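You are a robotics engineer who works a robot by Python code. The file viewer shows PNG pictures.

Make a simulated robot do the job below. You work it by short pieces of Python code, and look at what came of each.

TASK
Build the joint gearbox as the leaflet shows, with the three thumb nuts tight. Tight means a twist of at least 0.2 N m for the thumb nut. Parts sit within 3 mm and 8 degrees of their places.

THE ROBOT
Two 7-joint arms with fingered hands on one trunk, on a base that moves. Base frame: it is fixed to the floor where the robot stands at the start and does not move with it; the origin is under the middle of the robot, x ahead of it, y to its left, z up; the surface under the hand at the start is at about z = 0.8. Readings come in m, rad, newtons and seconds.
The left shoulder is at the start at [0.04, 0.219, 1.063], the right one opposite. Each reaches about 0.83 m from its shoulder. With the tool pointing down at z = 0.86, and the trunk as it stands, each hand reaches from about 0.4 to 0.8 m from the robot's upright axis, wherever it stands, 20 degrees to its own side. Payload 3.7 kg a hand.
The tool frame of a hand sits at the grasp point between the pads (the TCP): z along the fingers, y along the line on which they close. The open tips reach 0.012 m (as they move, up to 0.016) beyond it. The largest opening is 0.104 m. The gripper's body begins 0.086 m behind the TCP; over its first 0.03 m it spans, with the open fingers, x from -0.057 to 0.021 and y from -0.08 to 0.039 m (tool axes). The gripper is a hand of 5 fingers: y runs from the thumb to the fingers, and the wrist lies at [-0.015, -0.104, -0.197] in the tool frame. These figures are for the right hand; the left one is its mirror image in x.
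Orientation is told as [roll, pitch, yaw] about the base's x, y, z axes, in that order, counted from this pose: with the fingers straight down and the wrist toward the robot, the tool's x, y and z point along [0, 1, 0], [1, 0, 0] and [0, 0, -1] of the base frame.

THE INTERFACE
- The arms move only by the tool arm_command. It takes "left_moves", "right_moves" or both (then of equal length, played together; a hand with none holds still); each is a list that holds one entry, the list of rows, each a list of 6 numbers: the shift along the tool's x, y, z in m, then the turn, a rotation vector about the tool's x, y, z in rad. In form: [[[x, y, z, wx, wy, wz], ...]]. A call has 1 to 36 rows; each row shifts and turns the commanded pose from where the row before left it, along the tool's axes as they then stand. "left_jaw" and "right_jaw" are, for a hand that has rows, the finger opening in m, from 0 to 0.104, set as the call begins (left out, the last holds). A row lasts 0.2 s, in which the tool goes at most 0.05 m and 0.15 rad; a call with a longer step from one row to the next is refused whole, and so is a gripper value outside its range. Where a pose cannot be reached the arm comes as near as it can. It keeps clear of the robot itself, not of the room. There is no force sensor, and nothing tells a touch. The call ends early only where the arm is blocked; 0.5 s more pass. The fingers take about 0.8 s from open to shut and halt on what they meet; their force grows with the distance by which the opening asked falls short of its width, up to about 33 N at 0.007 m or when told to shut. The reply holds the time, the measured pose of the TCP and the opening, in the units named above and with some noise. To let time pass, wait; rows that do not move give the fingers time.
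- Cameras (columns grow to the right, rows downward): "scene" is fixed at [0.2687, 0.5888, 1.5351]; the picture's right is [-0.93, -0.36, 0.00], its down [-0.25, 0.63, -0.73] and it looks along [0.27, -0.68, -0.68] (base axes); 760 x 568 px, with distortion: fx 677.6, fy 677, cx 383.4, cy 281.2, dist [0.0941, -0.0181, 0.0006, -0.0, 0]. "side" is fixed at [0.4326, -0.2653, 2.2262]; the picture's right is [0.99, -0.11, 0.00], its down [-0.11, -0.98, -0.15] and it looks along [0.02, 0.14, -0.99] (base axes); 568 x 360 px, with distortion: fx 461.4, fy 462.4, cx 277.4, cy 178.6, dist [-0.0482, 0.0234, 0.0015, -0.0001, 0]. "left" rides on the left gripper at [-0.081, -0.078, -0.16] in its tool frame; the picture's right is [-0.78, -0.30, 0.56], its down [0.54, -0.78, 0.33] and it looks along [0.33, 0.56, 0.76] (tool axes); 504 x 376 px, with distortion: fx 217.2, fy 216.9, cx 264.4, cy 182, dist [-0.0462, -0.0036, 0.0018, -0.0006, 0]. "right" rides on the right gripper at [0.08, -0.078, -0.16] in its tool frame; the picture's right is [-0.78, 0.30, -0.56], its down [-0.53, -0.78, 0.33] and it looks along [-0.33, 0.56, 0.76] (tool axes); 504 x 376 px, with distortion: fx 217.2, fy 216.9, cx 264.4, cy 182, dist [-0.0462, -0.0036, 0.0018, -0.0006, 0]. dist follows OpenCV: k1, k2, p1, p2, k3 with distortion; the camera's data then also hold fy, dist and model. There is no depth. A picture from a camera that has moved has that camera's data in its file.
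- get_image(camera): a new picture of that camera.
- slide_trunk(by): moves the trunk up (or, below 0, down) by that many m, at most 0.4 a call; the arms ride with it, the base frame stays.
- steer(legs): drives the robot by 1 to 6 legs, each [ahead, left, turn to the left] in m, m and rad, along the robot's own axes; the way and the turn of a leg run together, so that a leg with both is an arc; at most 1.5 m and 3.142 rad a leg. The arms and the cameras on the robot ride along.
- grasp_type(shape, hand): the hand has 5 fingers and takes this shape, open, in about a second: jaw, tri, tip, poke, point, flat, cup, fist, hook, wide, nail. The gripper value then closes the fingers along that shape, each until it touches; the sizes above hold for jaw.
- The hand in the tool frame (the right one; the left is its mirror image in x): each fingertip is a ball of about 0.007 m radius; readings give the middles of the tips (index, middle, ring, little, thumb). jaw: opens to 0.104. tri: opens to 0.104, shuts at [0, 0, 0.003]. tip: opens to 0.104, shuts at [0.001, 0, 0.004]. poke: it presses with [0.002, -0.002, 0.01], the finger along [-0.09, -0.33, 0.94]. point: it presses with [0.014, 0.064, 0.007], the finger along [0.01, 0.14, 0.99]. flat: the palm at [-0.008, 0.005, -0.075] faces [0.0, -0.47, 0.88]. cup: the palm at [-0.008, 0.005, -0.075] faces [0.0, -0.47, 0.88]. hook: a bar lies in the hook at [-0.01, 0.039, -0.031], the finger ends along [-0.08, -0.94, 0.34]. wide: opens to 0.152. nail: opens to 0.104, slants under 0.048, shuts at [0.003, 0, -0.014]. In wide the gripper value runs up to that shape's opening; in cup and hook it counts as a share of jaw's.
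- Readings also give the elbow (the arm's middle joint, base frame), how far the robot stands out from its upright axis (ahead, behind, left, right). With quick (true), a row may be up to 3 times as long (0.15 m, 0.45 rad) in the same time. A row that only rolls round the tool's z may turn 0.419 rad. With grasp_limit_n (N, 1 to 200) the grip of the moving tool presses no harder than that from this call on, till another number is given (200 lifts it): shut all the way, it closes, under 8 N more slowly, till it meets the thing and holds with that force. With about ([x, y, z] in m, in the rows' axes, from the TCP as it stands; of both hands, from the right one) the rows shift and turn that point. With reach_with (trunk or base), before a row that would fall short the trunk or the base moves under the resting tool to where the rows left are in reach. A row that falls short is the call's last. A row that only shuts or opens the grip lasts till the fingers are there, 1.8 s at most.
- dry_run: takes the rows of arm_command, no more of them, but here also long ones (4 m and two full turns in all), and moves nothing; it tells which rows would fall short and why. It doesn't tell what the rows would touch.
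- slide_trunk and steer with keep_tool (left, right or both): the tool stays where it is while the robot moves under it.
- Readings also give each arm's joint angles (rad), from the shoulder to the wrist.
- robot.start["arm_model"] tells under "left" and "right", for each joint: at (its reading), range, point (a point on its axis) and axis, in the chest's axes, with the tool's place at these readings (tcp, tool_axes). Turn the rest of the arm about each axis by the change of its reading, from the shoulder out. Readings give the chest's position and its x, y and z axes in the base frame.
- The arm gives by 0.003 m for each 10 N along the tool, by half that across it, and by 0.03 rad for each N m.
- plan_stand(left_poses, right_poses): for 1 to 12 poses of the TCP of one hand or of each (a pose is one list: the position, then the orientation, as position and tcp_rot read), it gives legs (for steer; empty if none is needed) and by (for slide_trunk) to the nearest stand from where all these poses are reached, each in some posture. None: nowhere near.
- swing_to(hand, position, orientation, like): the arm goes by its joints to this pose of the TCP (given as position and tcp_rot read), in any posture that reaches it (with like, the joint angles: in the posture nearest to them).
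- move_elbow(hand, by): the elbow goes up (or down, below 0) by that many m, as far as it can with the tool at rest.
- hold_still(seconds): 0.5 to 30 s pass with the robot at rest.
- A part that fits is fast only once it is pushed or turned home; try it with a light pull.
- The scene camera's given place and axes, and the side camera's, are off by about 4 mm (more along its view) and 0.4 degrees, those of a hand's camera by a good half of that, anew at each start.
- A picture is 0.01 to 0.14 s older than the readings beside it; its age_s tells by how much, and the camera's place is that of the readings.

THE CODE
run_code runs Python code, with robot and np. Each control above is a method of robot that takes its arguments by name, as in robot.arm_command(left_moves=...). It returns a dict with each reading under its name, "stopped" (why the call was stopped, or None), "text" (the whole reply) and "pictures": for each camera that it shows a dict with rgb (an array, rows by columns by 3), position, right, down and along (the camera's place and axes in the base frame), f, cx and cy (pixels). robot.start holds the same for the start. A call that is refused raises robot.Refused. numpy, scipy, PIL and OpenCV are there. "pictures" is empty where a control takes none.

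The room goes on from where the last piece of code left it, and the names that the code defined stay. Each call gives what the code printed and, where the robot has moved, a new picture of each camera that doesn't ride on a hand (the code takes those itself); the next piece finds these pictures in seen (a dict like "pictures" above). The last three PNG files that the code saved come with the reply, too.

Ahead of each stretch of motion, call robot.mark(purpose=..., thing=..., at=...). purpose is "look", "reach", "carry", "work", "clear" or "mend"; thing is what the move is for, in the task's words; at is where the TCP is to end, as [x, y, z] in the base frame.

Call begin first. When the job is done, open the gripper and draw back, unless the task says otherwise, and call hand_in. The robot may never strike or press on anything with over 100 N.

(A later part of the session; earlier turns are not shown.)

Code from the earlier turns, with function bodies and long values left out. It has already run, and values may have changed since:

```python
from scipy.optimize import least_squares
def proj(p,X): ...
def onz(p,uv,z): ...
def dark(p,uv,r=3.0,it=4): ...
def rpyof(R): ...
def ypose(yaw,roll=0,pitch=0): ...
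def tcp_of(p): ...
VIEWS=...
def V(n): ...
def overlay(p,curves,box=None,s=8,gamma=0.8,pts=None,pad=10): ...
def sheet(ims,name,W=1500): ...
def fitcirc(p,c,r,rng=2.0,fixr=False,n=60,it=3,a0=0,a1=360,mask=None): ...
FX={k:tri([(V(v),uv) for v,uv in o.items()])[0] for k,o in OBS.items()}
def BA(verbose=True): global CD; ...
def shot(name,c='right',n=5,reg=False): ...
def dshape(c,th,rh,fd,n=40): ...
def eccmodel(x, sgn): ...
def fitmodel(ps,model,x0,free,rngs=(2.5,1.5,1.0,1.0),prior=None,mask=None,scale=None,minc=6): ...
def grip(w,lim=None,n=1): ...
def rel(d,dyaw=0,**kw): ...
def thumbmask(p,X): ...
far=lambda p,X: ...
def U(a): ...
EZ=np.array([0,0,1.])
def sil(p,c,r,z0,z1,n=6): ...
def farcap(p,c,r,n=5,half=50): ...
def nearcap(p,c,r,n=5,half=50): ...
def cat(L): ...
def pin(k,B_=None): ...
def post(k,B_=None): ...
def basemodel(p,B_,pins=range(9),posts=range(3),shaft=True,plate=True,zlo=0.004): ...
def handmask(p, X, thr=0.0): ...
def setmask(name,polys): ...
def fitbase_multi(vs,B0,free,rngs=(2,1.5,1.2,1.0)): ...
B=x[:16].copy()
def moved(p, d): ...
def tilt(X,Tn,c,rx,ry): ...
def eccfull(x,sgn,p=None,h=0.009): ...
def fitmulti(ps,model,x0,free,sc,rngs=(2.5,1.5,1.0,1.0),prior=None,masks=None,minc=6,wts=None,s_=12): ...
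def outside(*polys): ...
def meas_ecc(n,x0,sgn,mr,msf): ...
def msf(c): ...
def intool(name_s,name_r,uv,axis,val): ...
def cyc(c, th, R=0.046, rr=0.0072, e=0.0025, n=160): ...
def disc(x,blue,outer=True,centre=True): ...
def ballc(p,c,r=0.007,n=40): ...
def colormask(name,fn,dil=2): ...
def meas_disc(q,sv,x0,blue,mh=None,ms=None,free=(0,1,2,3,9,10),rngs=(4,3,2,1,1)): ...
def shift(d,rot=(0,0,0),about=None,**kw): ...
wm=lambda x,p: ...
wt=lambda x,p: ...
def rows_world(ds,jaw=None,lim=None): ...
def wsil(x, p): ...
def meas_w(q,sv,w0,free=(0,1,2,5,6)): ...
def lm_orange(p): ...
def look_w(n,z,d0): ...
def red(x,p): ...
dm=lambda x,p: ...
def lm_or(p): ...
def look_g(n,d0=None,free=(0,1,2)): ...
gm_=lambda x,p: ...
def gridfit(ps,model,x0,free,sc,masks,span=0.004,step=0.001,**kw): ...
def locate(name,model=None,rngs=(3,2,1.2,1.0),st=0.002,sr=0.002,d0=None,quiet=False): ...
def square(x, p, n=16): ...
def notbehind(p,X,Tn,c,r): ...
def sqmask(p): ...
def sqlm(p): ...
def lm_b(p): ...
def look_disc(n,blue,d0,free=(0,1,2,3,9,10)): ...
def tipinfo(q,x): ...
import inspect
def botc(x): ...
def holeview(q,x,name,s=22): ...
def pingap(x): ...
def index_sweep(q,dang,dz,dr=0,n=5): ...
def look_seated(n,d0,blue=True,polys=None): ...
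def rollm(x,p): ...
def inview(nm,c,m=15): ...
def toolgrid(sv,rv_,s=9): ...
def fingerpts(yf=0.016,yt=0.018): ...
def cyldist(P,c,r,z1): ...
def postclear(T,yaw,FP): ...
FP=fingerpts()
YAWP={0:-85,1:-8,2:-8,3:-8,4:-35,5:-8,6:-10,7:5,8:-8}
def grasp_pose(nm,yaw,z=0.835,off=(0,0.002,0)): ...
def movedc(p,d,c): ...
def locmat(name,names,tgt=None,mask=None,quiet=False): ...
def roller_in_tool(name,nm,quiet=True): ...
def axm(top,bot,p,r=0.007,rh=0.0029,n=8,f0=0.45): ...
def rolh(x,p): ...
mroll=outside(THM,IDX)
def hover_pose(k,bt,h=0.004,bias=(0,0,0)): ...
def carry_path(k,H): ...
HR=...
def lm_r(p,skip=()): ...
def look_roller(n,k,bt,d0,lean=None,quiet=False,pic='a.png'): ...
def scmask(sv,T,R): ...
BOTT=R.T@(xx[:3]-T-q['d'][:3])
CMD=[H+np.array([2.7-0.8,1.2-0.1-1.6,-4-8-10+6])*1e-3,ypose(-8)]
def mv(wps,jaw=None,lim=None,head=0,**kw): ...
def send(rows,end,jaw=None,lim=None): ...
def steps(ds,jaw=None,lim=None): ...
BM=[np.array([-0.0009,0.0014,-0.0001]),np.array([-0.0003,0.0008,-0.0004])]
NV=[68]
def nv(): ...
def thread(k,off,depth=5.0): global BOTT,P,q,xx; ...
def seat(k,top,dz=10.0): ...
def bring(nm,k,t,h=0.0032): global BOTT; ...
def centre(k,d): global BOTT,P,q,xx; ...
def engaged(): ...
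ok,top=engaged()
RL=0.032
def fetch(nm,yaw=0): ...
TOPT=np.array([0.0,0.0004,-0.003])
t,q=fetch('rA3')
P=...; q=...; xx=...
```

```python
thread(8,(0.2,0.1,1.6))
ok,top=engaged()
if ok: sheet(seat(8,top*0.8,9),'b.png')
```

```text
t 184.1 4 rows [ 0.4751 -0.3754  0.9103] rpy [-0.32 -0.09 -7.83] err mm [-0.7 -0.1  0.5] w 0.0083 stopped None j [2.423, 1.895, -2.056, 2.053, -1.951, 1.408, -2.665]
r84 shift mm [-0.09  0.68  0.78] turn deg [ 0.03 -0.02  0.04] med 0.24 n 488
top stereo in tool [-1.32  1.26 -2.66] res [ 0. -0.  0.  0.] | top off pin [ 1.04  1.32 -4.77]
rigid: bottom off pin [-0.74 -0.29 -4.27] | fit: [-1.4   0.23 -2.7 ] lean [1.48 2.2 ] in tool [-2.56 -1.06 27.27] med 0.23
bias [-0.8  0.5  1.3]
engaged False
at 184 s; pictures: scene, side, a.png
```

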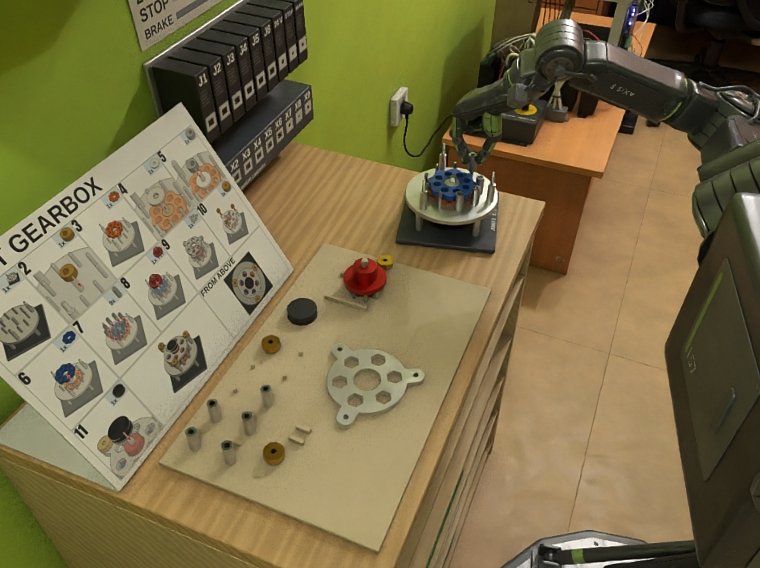

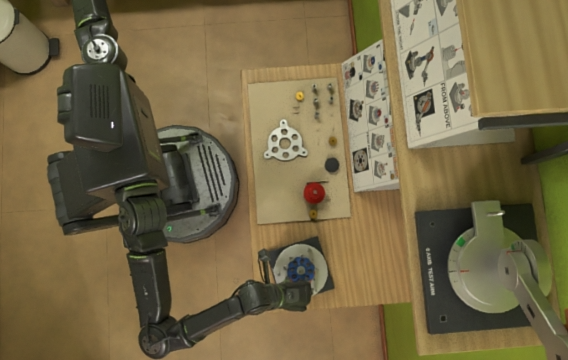

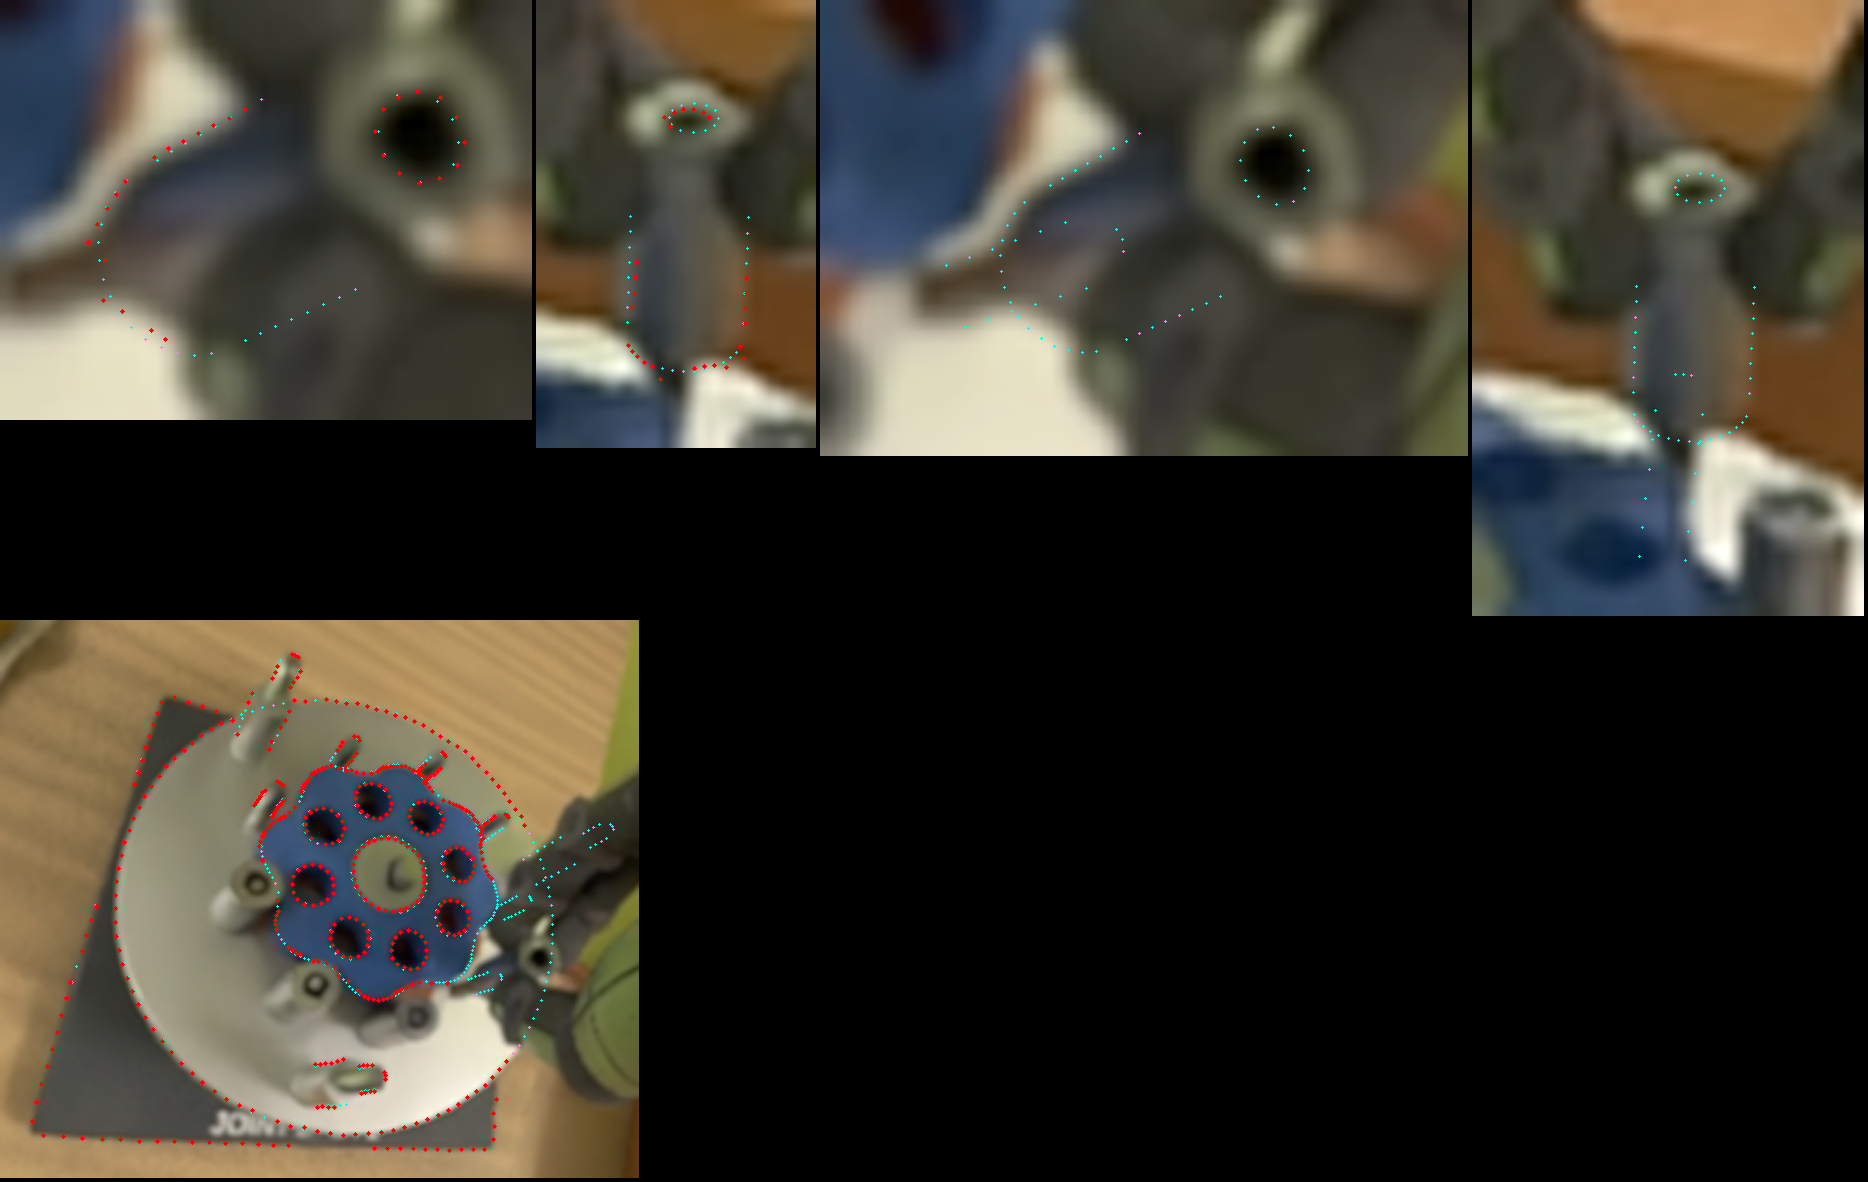

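```python
def holepx(n):
    p=V('r'+str(n));return dark(p,dark(p,np.array([262.5,219.5]),4.5,6),3.8,6)
for n in (64,65,66,71,72,76,77,78,82,83,84): print(n,np.round(holepx(n),2),end='; ')
sheet(seat(8,(1.0,1.3),9),'b.png')
```

```text
64 [262.5  219.42]; 65 [262.54 219.39]; 66 [262.55 219.4 ]; 71 [263.93 219.24]; 72 [264.42 219.18]; 76 [263.52 217.53]; 77 [263.5  217.47]; 78 [263.48 217.38]; 82 [263.05 219.29]; 83 [263.11 219.37]; 84 [263.4  219.18]; t 185.2 4 rows [ 0.4745 -0.3757  0.9029] rpy [-0.24  0.03 -7.89] err mm [-0.3  0.9  2.1] w 0.0083 stopped None j [2.407, 1.908, -2.066, 2.056, -1.963, 1.386, -2.667]
t 186.5 0 rows [ 0.4747 -0.3759  0.9028] rpy [-0.24  0.02 -7.91] err mm None w 0.0216 stopped None j [2.405, 1.908, -2.066, 2.054, -1.963, 1.384, -2.667]
at 187 s; pictures: scene, side, b.png
```

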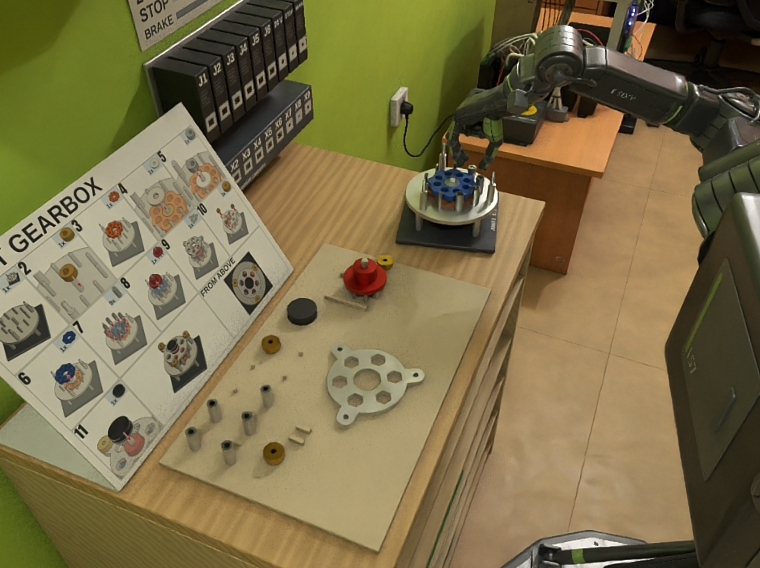

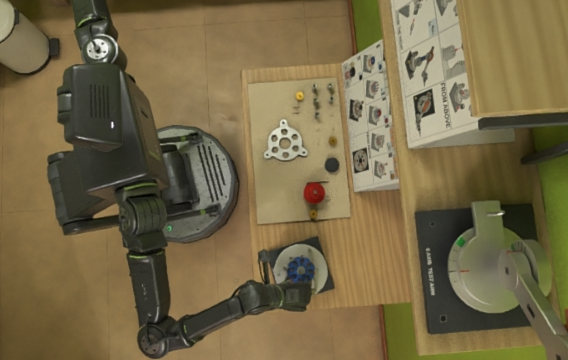

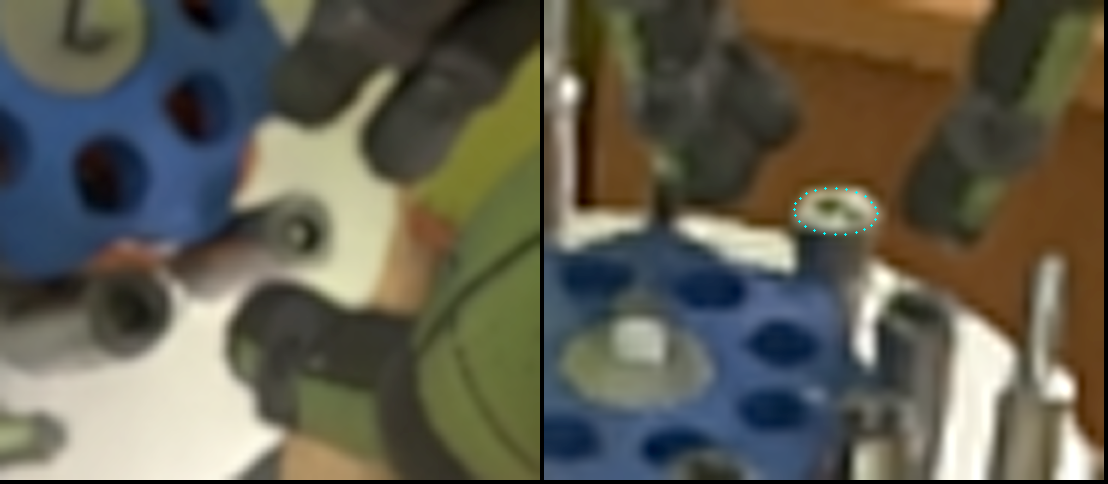

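```python
print([round(postclear(pin(0)+EZ*0.044,y,FP)*1e3,1) for y in (-80,-85,-90,-95,-100)],[round(postclear(pin(4)+EZ*0.044,y,FP)*1e3,1) for y in (-35,-40,-45)])
YAWP[0]=-90;YAWP[4]=-42
exec(inspect.getsource(bring).replace('[-0.0008,-0.0002,RL+t[2]-0.001]','[-0.0018,-0.0001,RL+t[2]-0.0006]'))
def engaged():
    n=NV[0];d=holepx(n)-holepx(n-1);T,R=tcp_of(VIEWS['r'+str(n)][0]);o=(T+q['d'][:3]+R@BOTT-P)*1e3
    ok=o[2]<-3.3 and np.hypot(*d)<0.8;top=((xx[:3]-P)[:2]+xx[3:])*1e3
    print('engaged',ok,np.round(d,2),np.round(o,1));return ok,top
t,q=fetch('rB3')
if np.abs(t-TOPT)[:2].max()<0.0025: xx,q,P=bring('rB3',0,t,h=0.0042)
```

```text
[np.float64(2.2), np.float64(3.5), np.float64(4.8), np.float64(6.3), np.float64(7.7)] [np.float64(3.7), np.float64(5.0), np.float64(6.5)]
t 191.0 17 rows [0.6032 0.1335 0.8354] rpy [-0.15 -0.06 -0.35] err mm [-0.   1.3 -0.6] w 0.0213 stopped None j [1.833, 0.227, -2.032, 1.511, -1.974, 1.147, -1.513]
rB3 moved [ 0.6 -0.2 -0.1] top in tool [-1.4 -0.  -3.8] cam shift [ 0.1  1.5 -1.1]
bias [ 0.1  2.8 -1.7] off [-1.4 -0.4 -0.8]
t 191.9 2 rows [0.6032 0.1307 0.8338] rpy [-0.29  0.04 -0.33] err mm [ 0.4 -0.3 -2.1] w 0.0084 stopped None j [1.834, 0.232, -2.032, 1.518, -1.976, 1.147, -1.513]
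[[8.4, 10.0, 4.4], [-8.9, 12.4, 3.8], [-0.2, -12.7, 2.3]]
t 196.5 18 rows [ 0.5062 -0.3819  0.9185] rpy [ -0.    -0.09 -89.98] err mm [-1.9  1.1  1.2] w 0.0092 stopped None j [2.351, 1.293, -2.323, 1.806, -1.93, 1.892, -1.049]
r88 shift mm [ 0.28 -0.41 -0.78] turn deg [-0.09  0.03  0.01] med 0.21 n 518
top stereo in tool [-1.65  3.86 -3.41] res [-0.05  0.01  0.07 -0.06] | top off pin [-1.4  -4.09  2.65]
rigid: bottom off pin [-1.56 -0.18  3.69] | fit: [-1.55 -1.02  5.97] lean [3.22 1.59] in tool [-1.79  0.74 25.28] med 0.14
bias [-1.6  0.7  0.4]
at 197 s; pictures: scene, side, a.png
```

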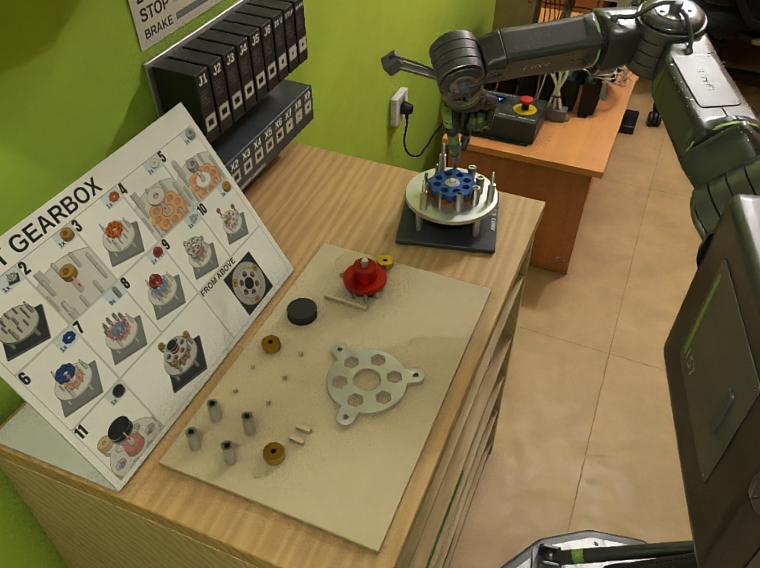

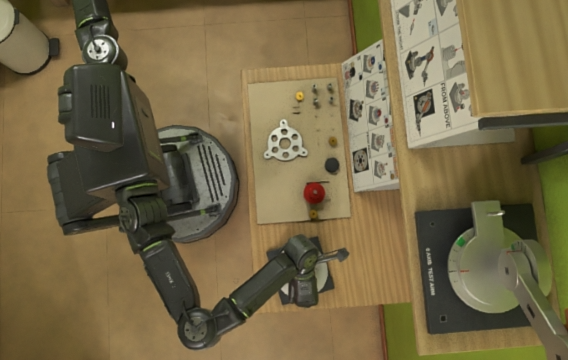

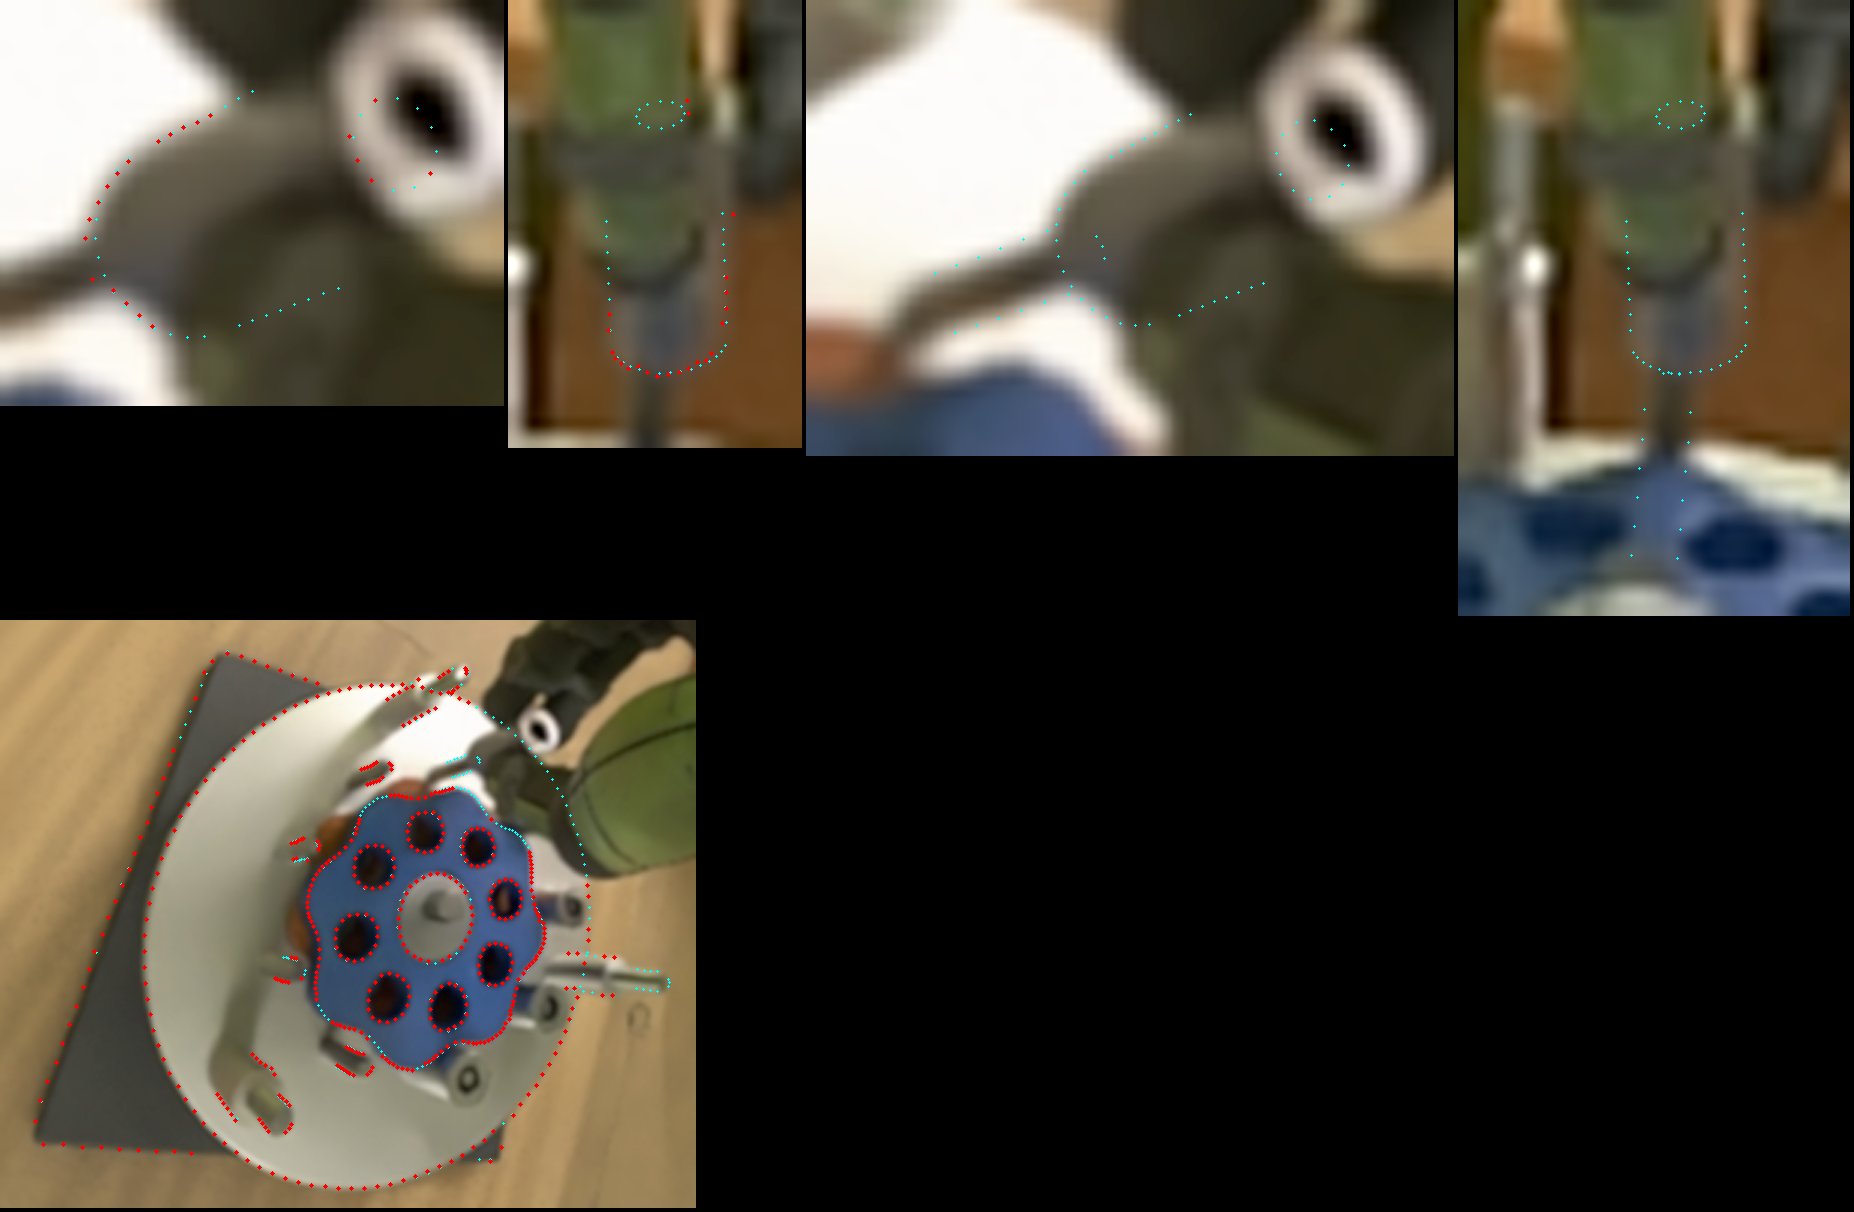

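```python
def scmask(sv,T,R):
    polys=[]
    for t,r in [((0.009,0.010,0.004),0.0085),((0,-0.0135,0.003),0.0095),((0,-0.016,-0.006),0.0095),((0,-0.019,-0.015),0.0095)]:
        c=T+R@np.array(t)
        if (c-T)[:2]@sv['along'][:2]<0.003: polys.append(proj(sv,ballc(sv,c,r,12)))
    return outside(*polys)
def look_roller(n,k,bt,d0,pic='a.png',reshoot=True):
    if reshoot: shot('r'+n);shot('s'+n,'scene')
    setmask('r'+n,[HR]);q=locate('r'+n,lm_r,rngs=(4,3,2,1.2,1),d0=d0);sv=V('s'+n)
    T,R=tcp_of(VIEWS['r'+n][0]);Tt=T+q['d'][:3];bot=Tt+R@bt
    uh=holepx(n);top=onz(q,uh,bot[2]+RL);P=pin(k)+EZ*B[7];f=lambda v:np.round(v*1e3,2);ms=scmask(sv,Tt,R)
    if ms(proj(sv,top))[0]:
        us=dark(sv,proj(sv,top)[0],2.2,6)
        s=least_squares(lambda c:np.r_[(proj(q,c)[0]-uh)/0.15,(proj(sv,c)[0]-us)/0.15],top,x_scale=1e-3)
        print('top stereo in tool',f(R.T@(s.x-Tt)),'res',np.round(s.fun*0.15,2),'| top off pin',f(s.x-P-EZ*RL))
    x0=np.r_[bot,(top-bot)[:2]]
    xx,m,ims=fitmulti([q,sv],rolh,x0,(0,1,2,3,4),[1e-3]*5,rngs=(1.5,1,1),masks=[mroll,ms],minc=5,s_=14,prior={2:(bot[2],0.0006)})
    print('hole px',np.round(uh,2),'rigid: bottom off pin',f(bot-P),'| fit:',f(xx[:3]-P),'lean',f(xx[3:]),'in tool',f(R.T@(xx[:3]-Tt)),'med',round(m,2))
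    pm=lambda p:basemodel(p,B,pins=[k],posts=[],shaft=False,plate=False)[0]
    uv=proj(q,P)[0].astype(int);u2=proj(sv,P)[0].astype(int)
    ims+=[overlay(q,[pm(q)],(uv[0]-22,uv[1]-20,uv[0]+32,uv[1]+18),12),overlay(sv,[pm(sv)],(u2[0]-14,u2[1]-22,u2[0]+14,u2[1]+11),14)]
    if pic: sheet(ims,pic,1950)
    return xx,q,P,bot
xx,q,P,bot=look_roller('88',0,np.array([-0.0018,0.0007,0.026]),q['d'],reshoot=False)
T,R=tcp_of(VIEWS['r88'][0]);BOTT=R.T@(xx[:3]-T-q['d'][:3])
```

```text
r88 shift mm [ 0.29 -0.41 -0.77] turn deg [-0.08  0.03  0.02] med 0.21 n 521
hole px [265.07 216.62] rigid: bottom off pin [-1.56 -0.98  5.25] | fit: [-1.26 -0.47  5.69] lean [ 1.13 -2.12] in tool [-1.5   0.19 25.56] med 0.13
at 197 s; pictures: a.png
```

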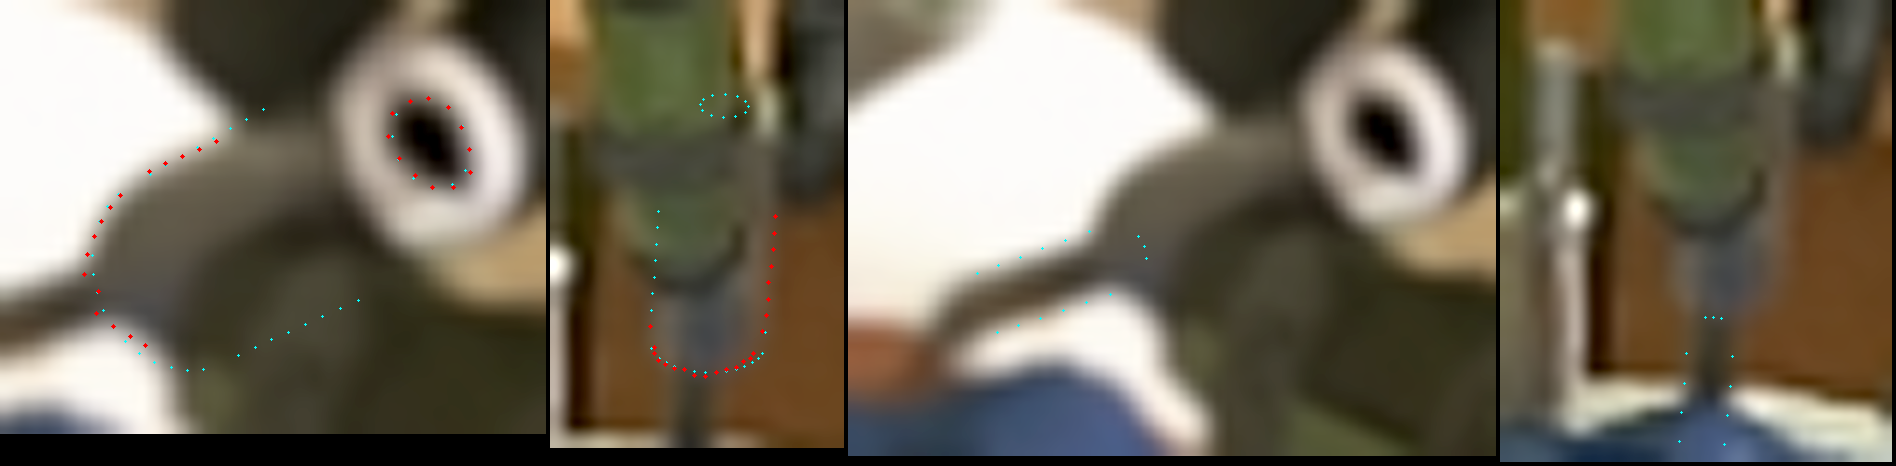

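```python
centre(0,(1.1,0.5,-3.8))
o=(xx[:3]-P)*1e3
if np.hypot(*o[:2])<0.8:
    thread(0,(o[0]*0.8,o[1]*0.8,o[2]));ok,top=engaged()
```

```text
t 197.0 1 rows [ 0.5067 -0.381   0.9147] rpy [ -0.02   0.01 -90.  ] err mm [-2.4  1.6  1.2] w 0.0092 stopped None j [2.34, 1.292, -2.325, 1.805, -1.93, 1.88, -1.042]
r89 shift mm [ 0.98 -1.01 -1.13] turn deg [-0.1  -0.   -0.02] med 0.22 n 497
hole px [265.04 216.57] rigid: bottom off pin [-0.05 -0.08  1.51] | fit: [-0.17 -0.1   1.96] lean [ 1.61 -1.97] in tool [-1.62  0.22 25.1 ] med 0.16
bias [-1.5  0.6  0. ]
t 198.3 5 rows [ 0.5066 -0.3823  0.9084] rpy [ -0.06  -0.1  -89.93] err mm [-2.7  0.2  1.8] w 0.0092 stopped None j [2.327, 1.292, -2.328, 1.805, -1.936, 1.868, -1.033]
r90 shift mm [ 1.74  0.41 -0.87] turn deg [-0.07 -0.01 -0.06] med 0.22 n 485
hole px [264.73 216.09] rigid: bottom off pin [ 0.45 -0.07 -4.06] | fit: [-0.38  0.64 -4.89] lean [ 1.94 -3.19] in tool [-2.46 -0.48 25.93] med 0.19
bias [-1.   0.6  1. ]
engaged True [-0.3  -0.49] [ 0.5 -0.1 -4.1]
at 198 s; pictures: scene, side, a.png
```

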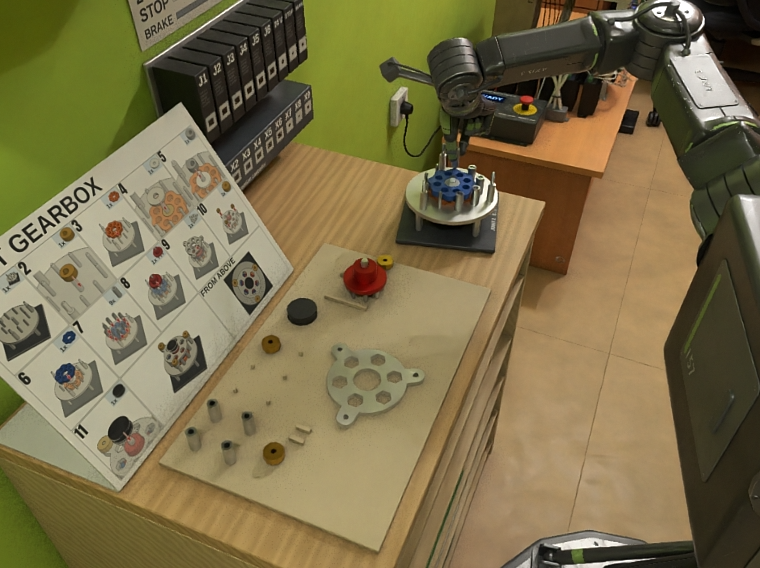

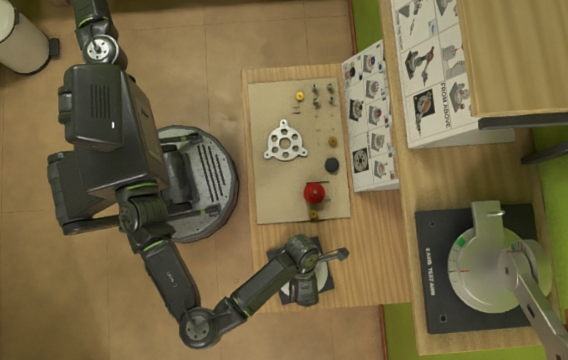

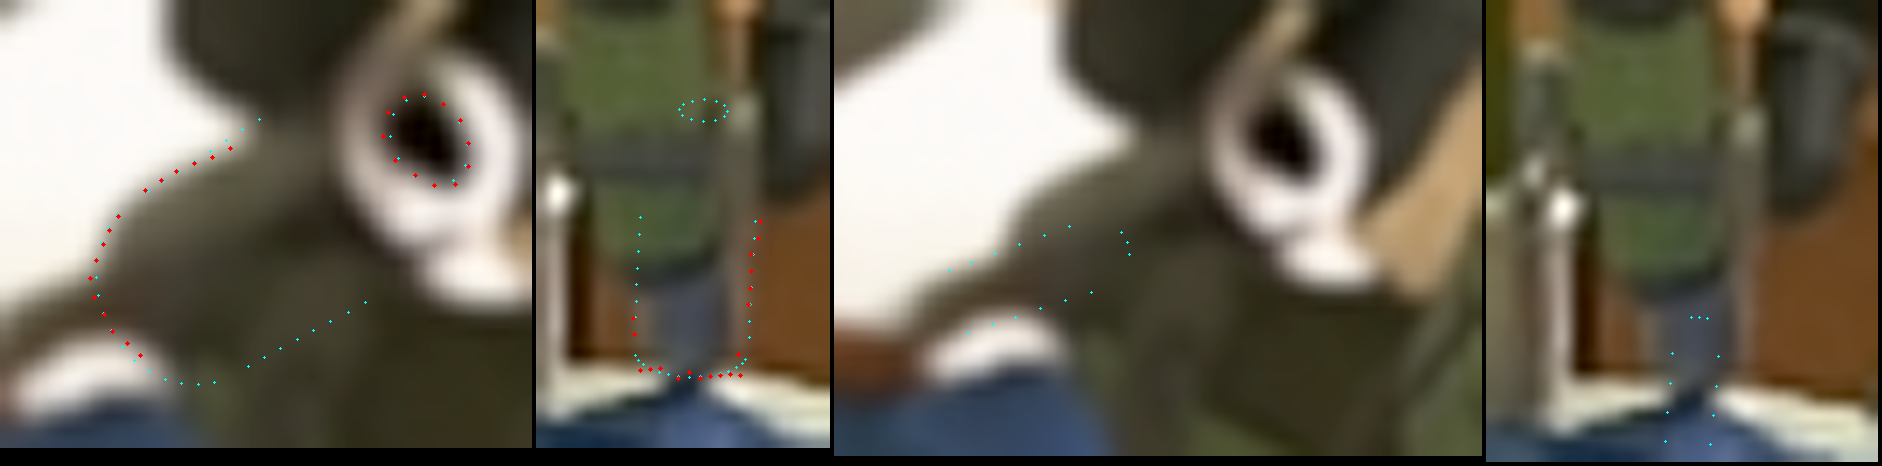

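```python
ims=seat(0,(1.4,-1.8),7);sheet(ims,'b.png')
```

```text
t 199.6 4 rows [ 0.5058 -0.3797  0.9013] rpy [ -0.06  -0.08 -89.85] err mm [-2.1  1.   1.7] w 0.0079 stopped None j [2.309, 1.293, -2.332, 1.815, -1.941, 1.854, -1.016]
t 200.9 0 rows [ 0.5058 -0.3795  0.9016] rpy [ -0.06  -0.08 -89.86] err mm None w 0.022 stopped None j [2.309, 1.293, -2.332, 1.813, -1.941, 1.855, -1.016]
at 201 s; pictures: scene, side, b.png
```

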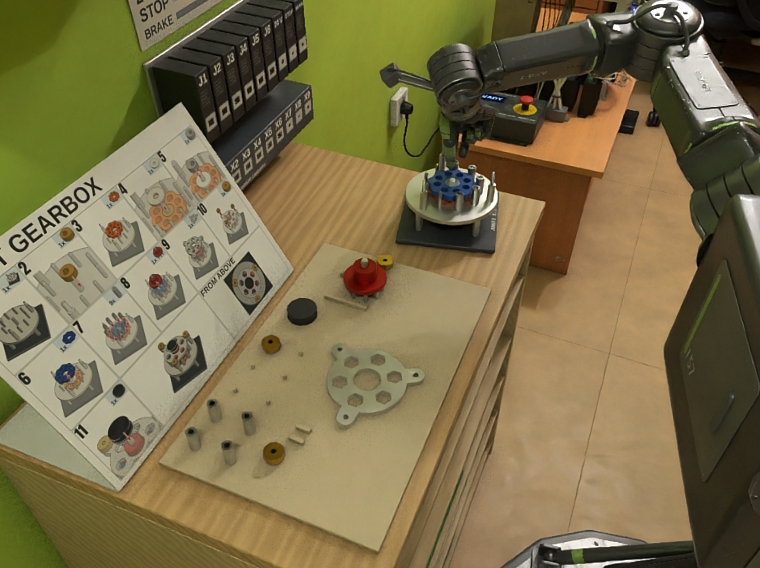

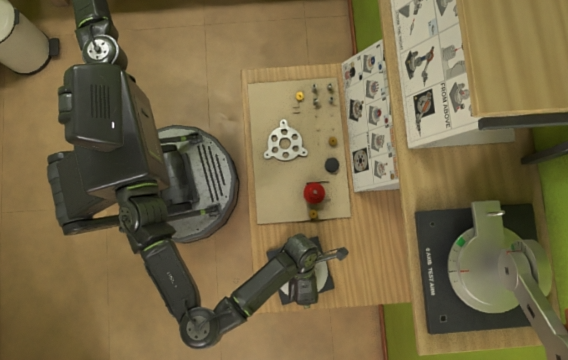

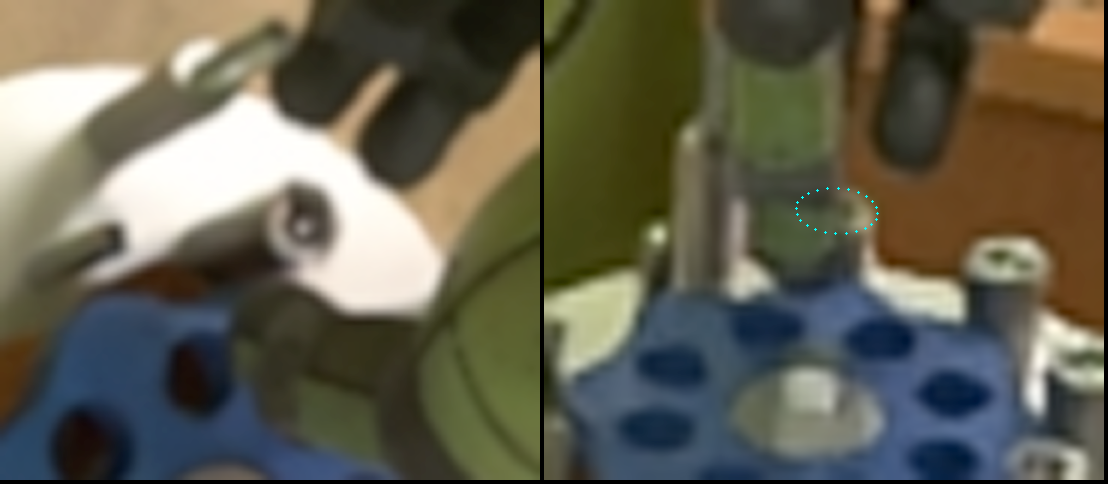

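```python
fsrc='''def fetch(nm,yaw=0):
    G=np.r_[FX[nm][:2],0.8381]-ypose(yaw)@TOPT-np.mean(BM[-3:],0)
    robot.mark(purpose='reach',thing='roller',at=[float(v) for v in G])
    y0=np.degrees(rpyof(CMD[1])[2]);S=CMD[0]
    mv([(np.r_[S[:2],0.952],y0),(np.r_[S[:2]+0.22*(G-S)[:2],0.950],y0+0.25*(yaw-y0)),(G+[0,0,0.06],yaw),(G,yaw)],vend=0.007,acc=0.016,rnd=0.026)
    n=nv();t,q=roller_in_tool('r'+n,nm);T,R=tcp_of(VIEWS['r'+n][0]);b=T+q['d'][:3]-CMD[0];BM.append(b);print('bias',np.round(b*1e3,1),'off',np.round((t-TOPT)*1e3,1))
    return t,q'''
exec(fsrc)
t,q=fetch('rA2',3)
if np.abs(t-TOPT)[:2].max()<0.0025: xx,q,P=bring('rA2',1,t)
```

```text
t 205.7 18 rows [0.6531 0.1756 0.8371] rpy [0.2  0.05 2.8 ] err mm [-1.5  0.5  0.8] w 0.022 stopped None j [1.735, 0.087, -1.958, 1.154, -1.918, 1.086, -1.773]
rA2 moved [-0.  0. -0.] top in tool [-0.2  1.4 -2.6] cam shift [-0.3  2.1 -1.6]
bias [-1.8  2.6 -0.9] off [-0.2  1.   0.4]
t 207.2 2 rows [0.6536 0.1757 0.837 ] rpy [-0.03  0.14  2.74] err mm [-2.   0.7  0.7] w 0.0059 stopped None j [1.733, 0.086, -1.958, 1.147, -1.916, 1.084, -1.778]
[[8.4, 7.8, 4.2], [-8.7, 9.9, 4.1], [0.2, -11.9, 2.9]]
t 211.8 18 rows [ 0.5318 -0.363   0.9189] rpy [-0.26 -0.07 -8.24] err mm [-2.5  1.6  0.8] w 0.0059 stopped None j [2.197, 1.665, -1.97, 1.894, -1.899, 1.251, -2.567]
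r94 shift mm [ 0.26 -0.28 -0.29] turn deg [-0.02 -0.03  0.08] med 0.22 n 474
top stereo in tool [ 0.8   0.73 -4.2 ] res [-0.03  0.06 -0.11 -0.07] | top off pin [-0.15  3.04  4.27]
hole px [262.4  218.19] rigid: bottom off pin [-1.32  0.44  3.28] | fit: [-1.36  0.46  3.88] lean [1.5  2.03] in tool [-1.78 -0.14 28.2 ] med 0.1
bias [-2.2  1.3  0.5]
at 212 s; pictures: scene, side, a.png
```

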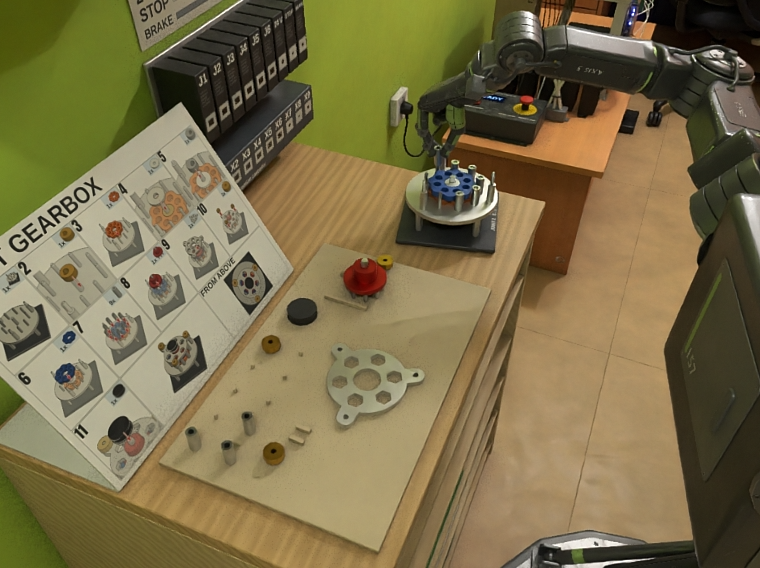

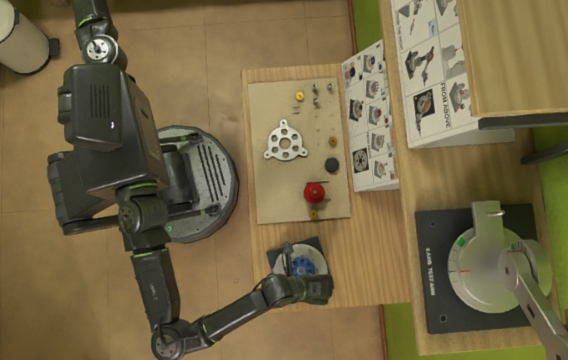

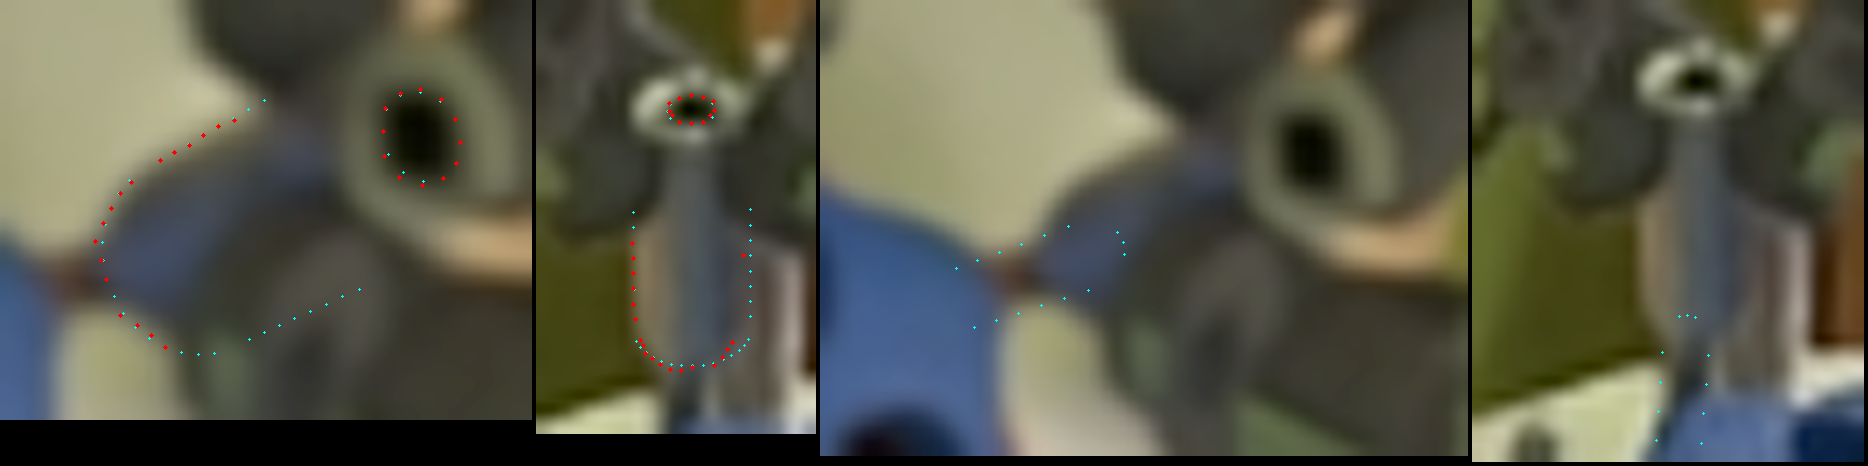

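```python
thread(1,(-1.15,0.4,3.8));ok,top=engaged()
if ok: sheet(seat(1,top*0.75,9),'b.png')
```

```text
t 213.2 5 rows [ 0.5337 -0.365   0.9118] rpy [-0.18 -0.13 -8.25] err mm [-1.7  0.   2.6] w 0.006 stopped None j [2.18, 1.667, -1.983, 1.888, -1.908, 1.223, -2.566]
r95 shift mm [ 0.33  0.13 -1.62] turn deg [-0.02 -0.02  0.07] med 0.21 n 477
top stereo in tool [ 0.09  1.56 -3.12] res [-0.    0.01 -0.01 -0.01] | top off pin [ 2.59  0.61 -5.19]
hole px [262.6  218.07] rigid: bottom off pin [ 0.7 -1.1 -4.5] | fit: [ 1.09 -1.36 -5.07] lean [1.47 1.59] in tool [-1.98  0.28 28.76] med 0.19
bias [-1.3  0.1  1. ]
engaged True [ 0.2  -0.12] [ 0.7 -1.1 -4.5]
t 214.8 4 rows [ 0.5328 -0.3664  0.9023] rpy [-0.27 -0.06 -8.2 ] err mm [-0.7 -1.2  2. ] w 0.0072 stopped None j [2.196, 1.677, -2.023, 1.895, -1.923, 1.203, -2.56]
t 216.1 0 rows [ 0.5328 -0.3662  0.9026] rpy [-0.25 -0.1  -8.21] err mm None w 0.0225 stopped None j [2.196, 1.677, -2.021, 1.895, -1.923, 1.204, -2.56]
at 216 s; pictures: scene, side, a.png, b.png
```

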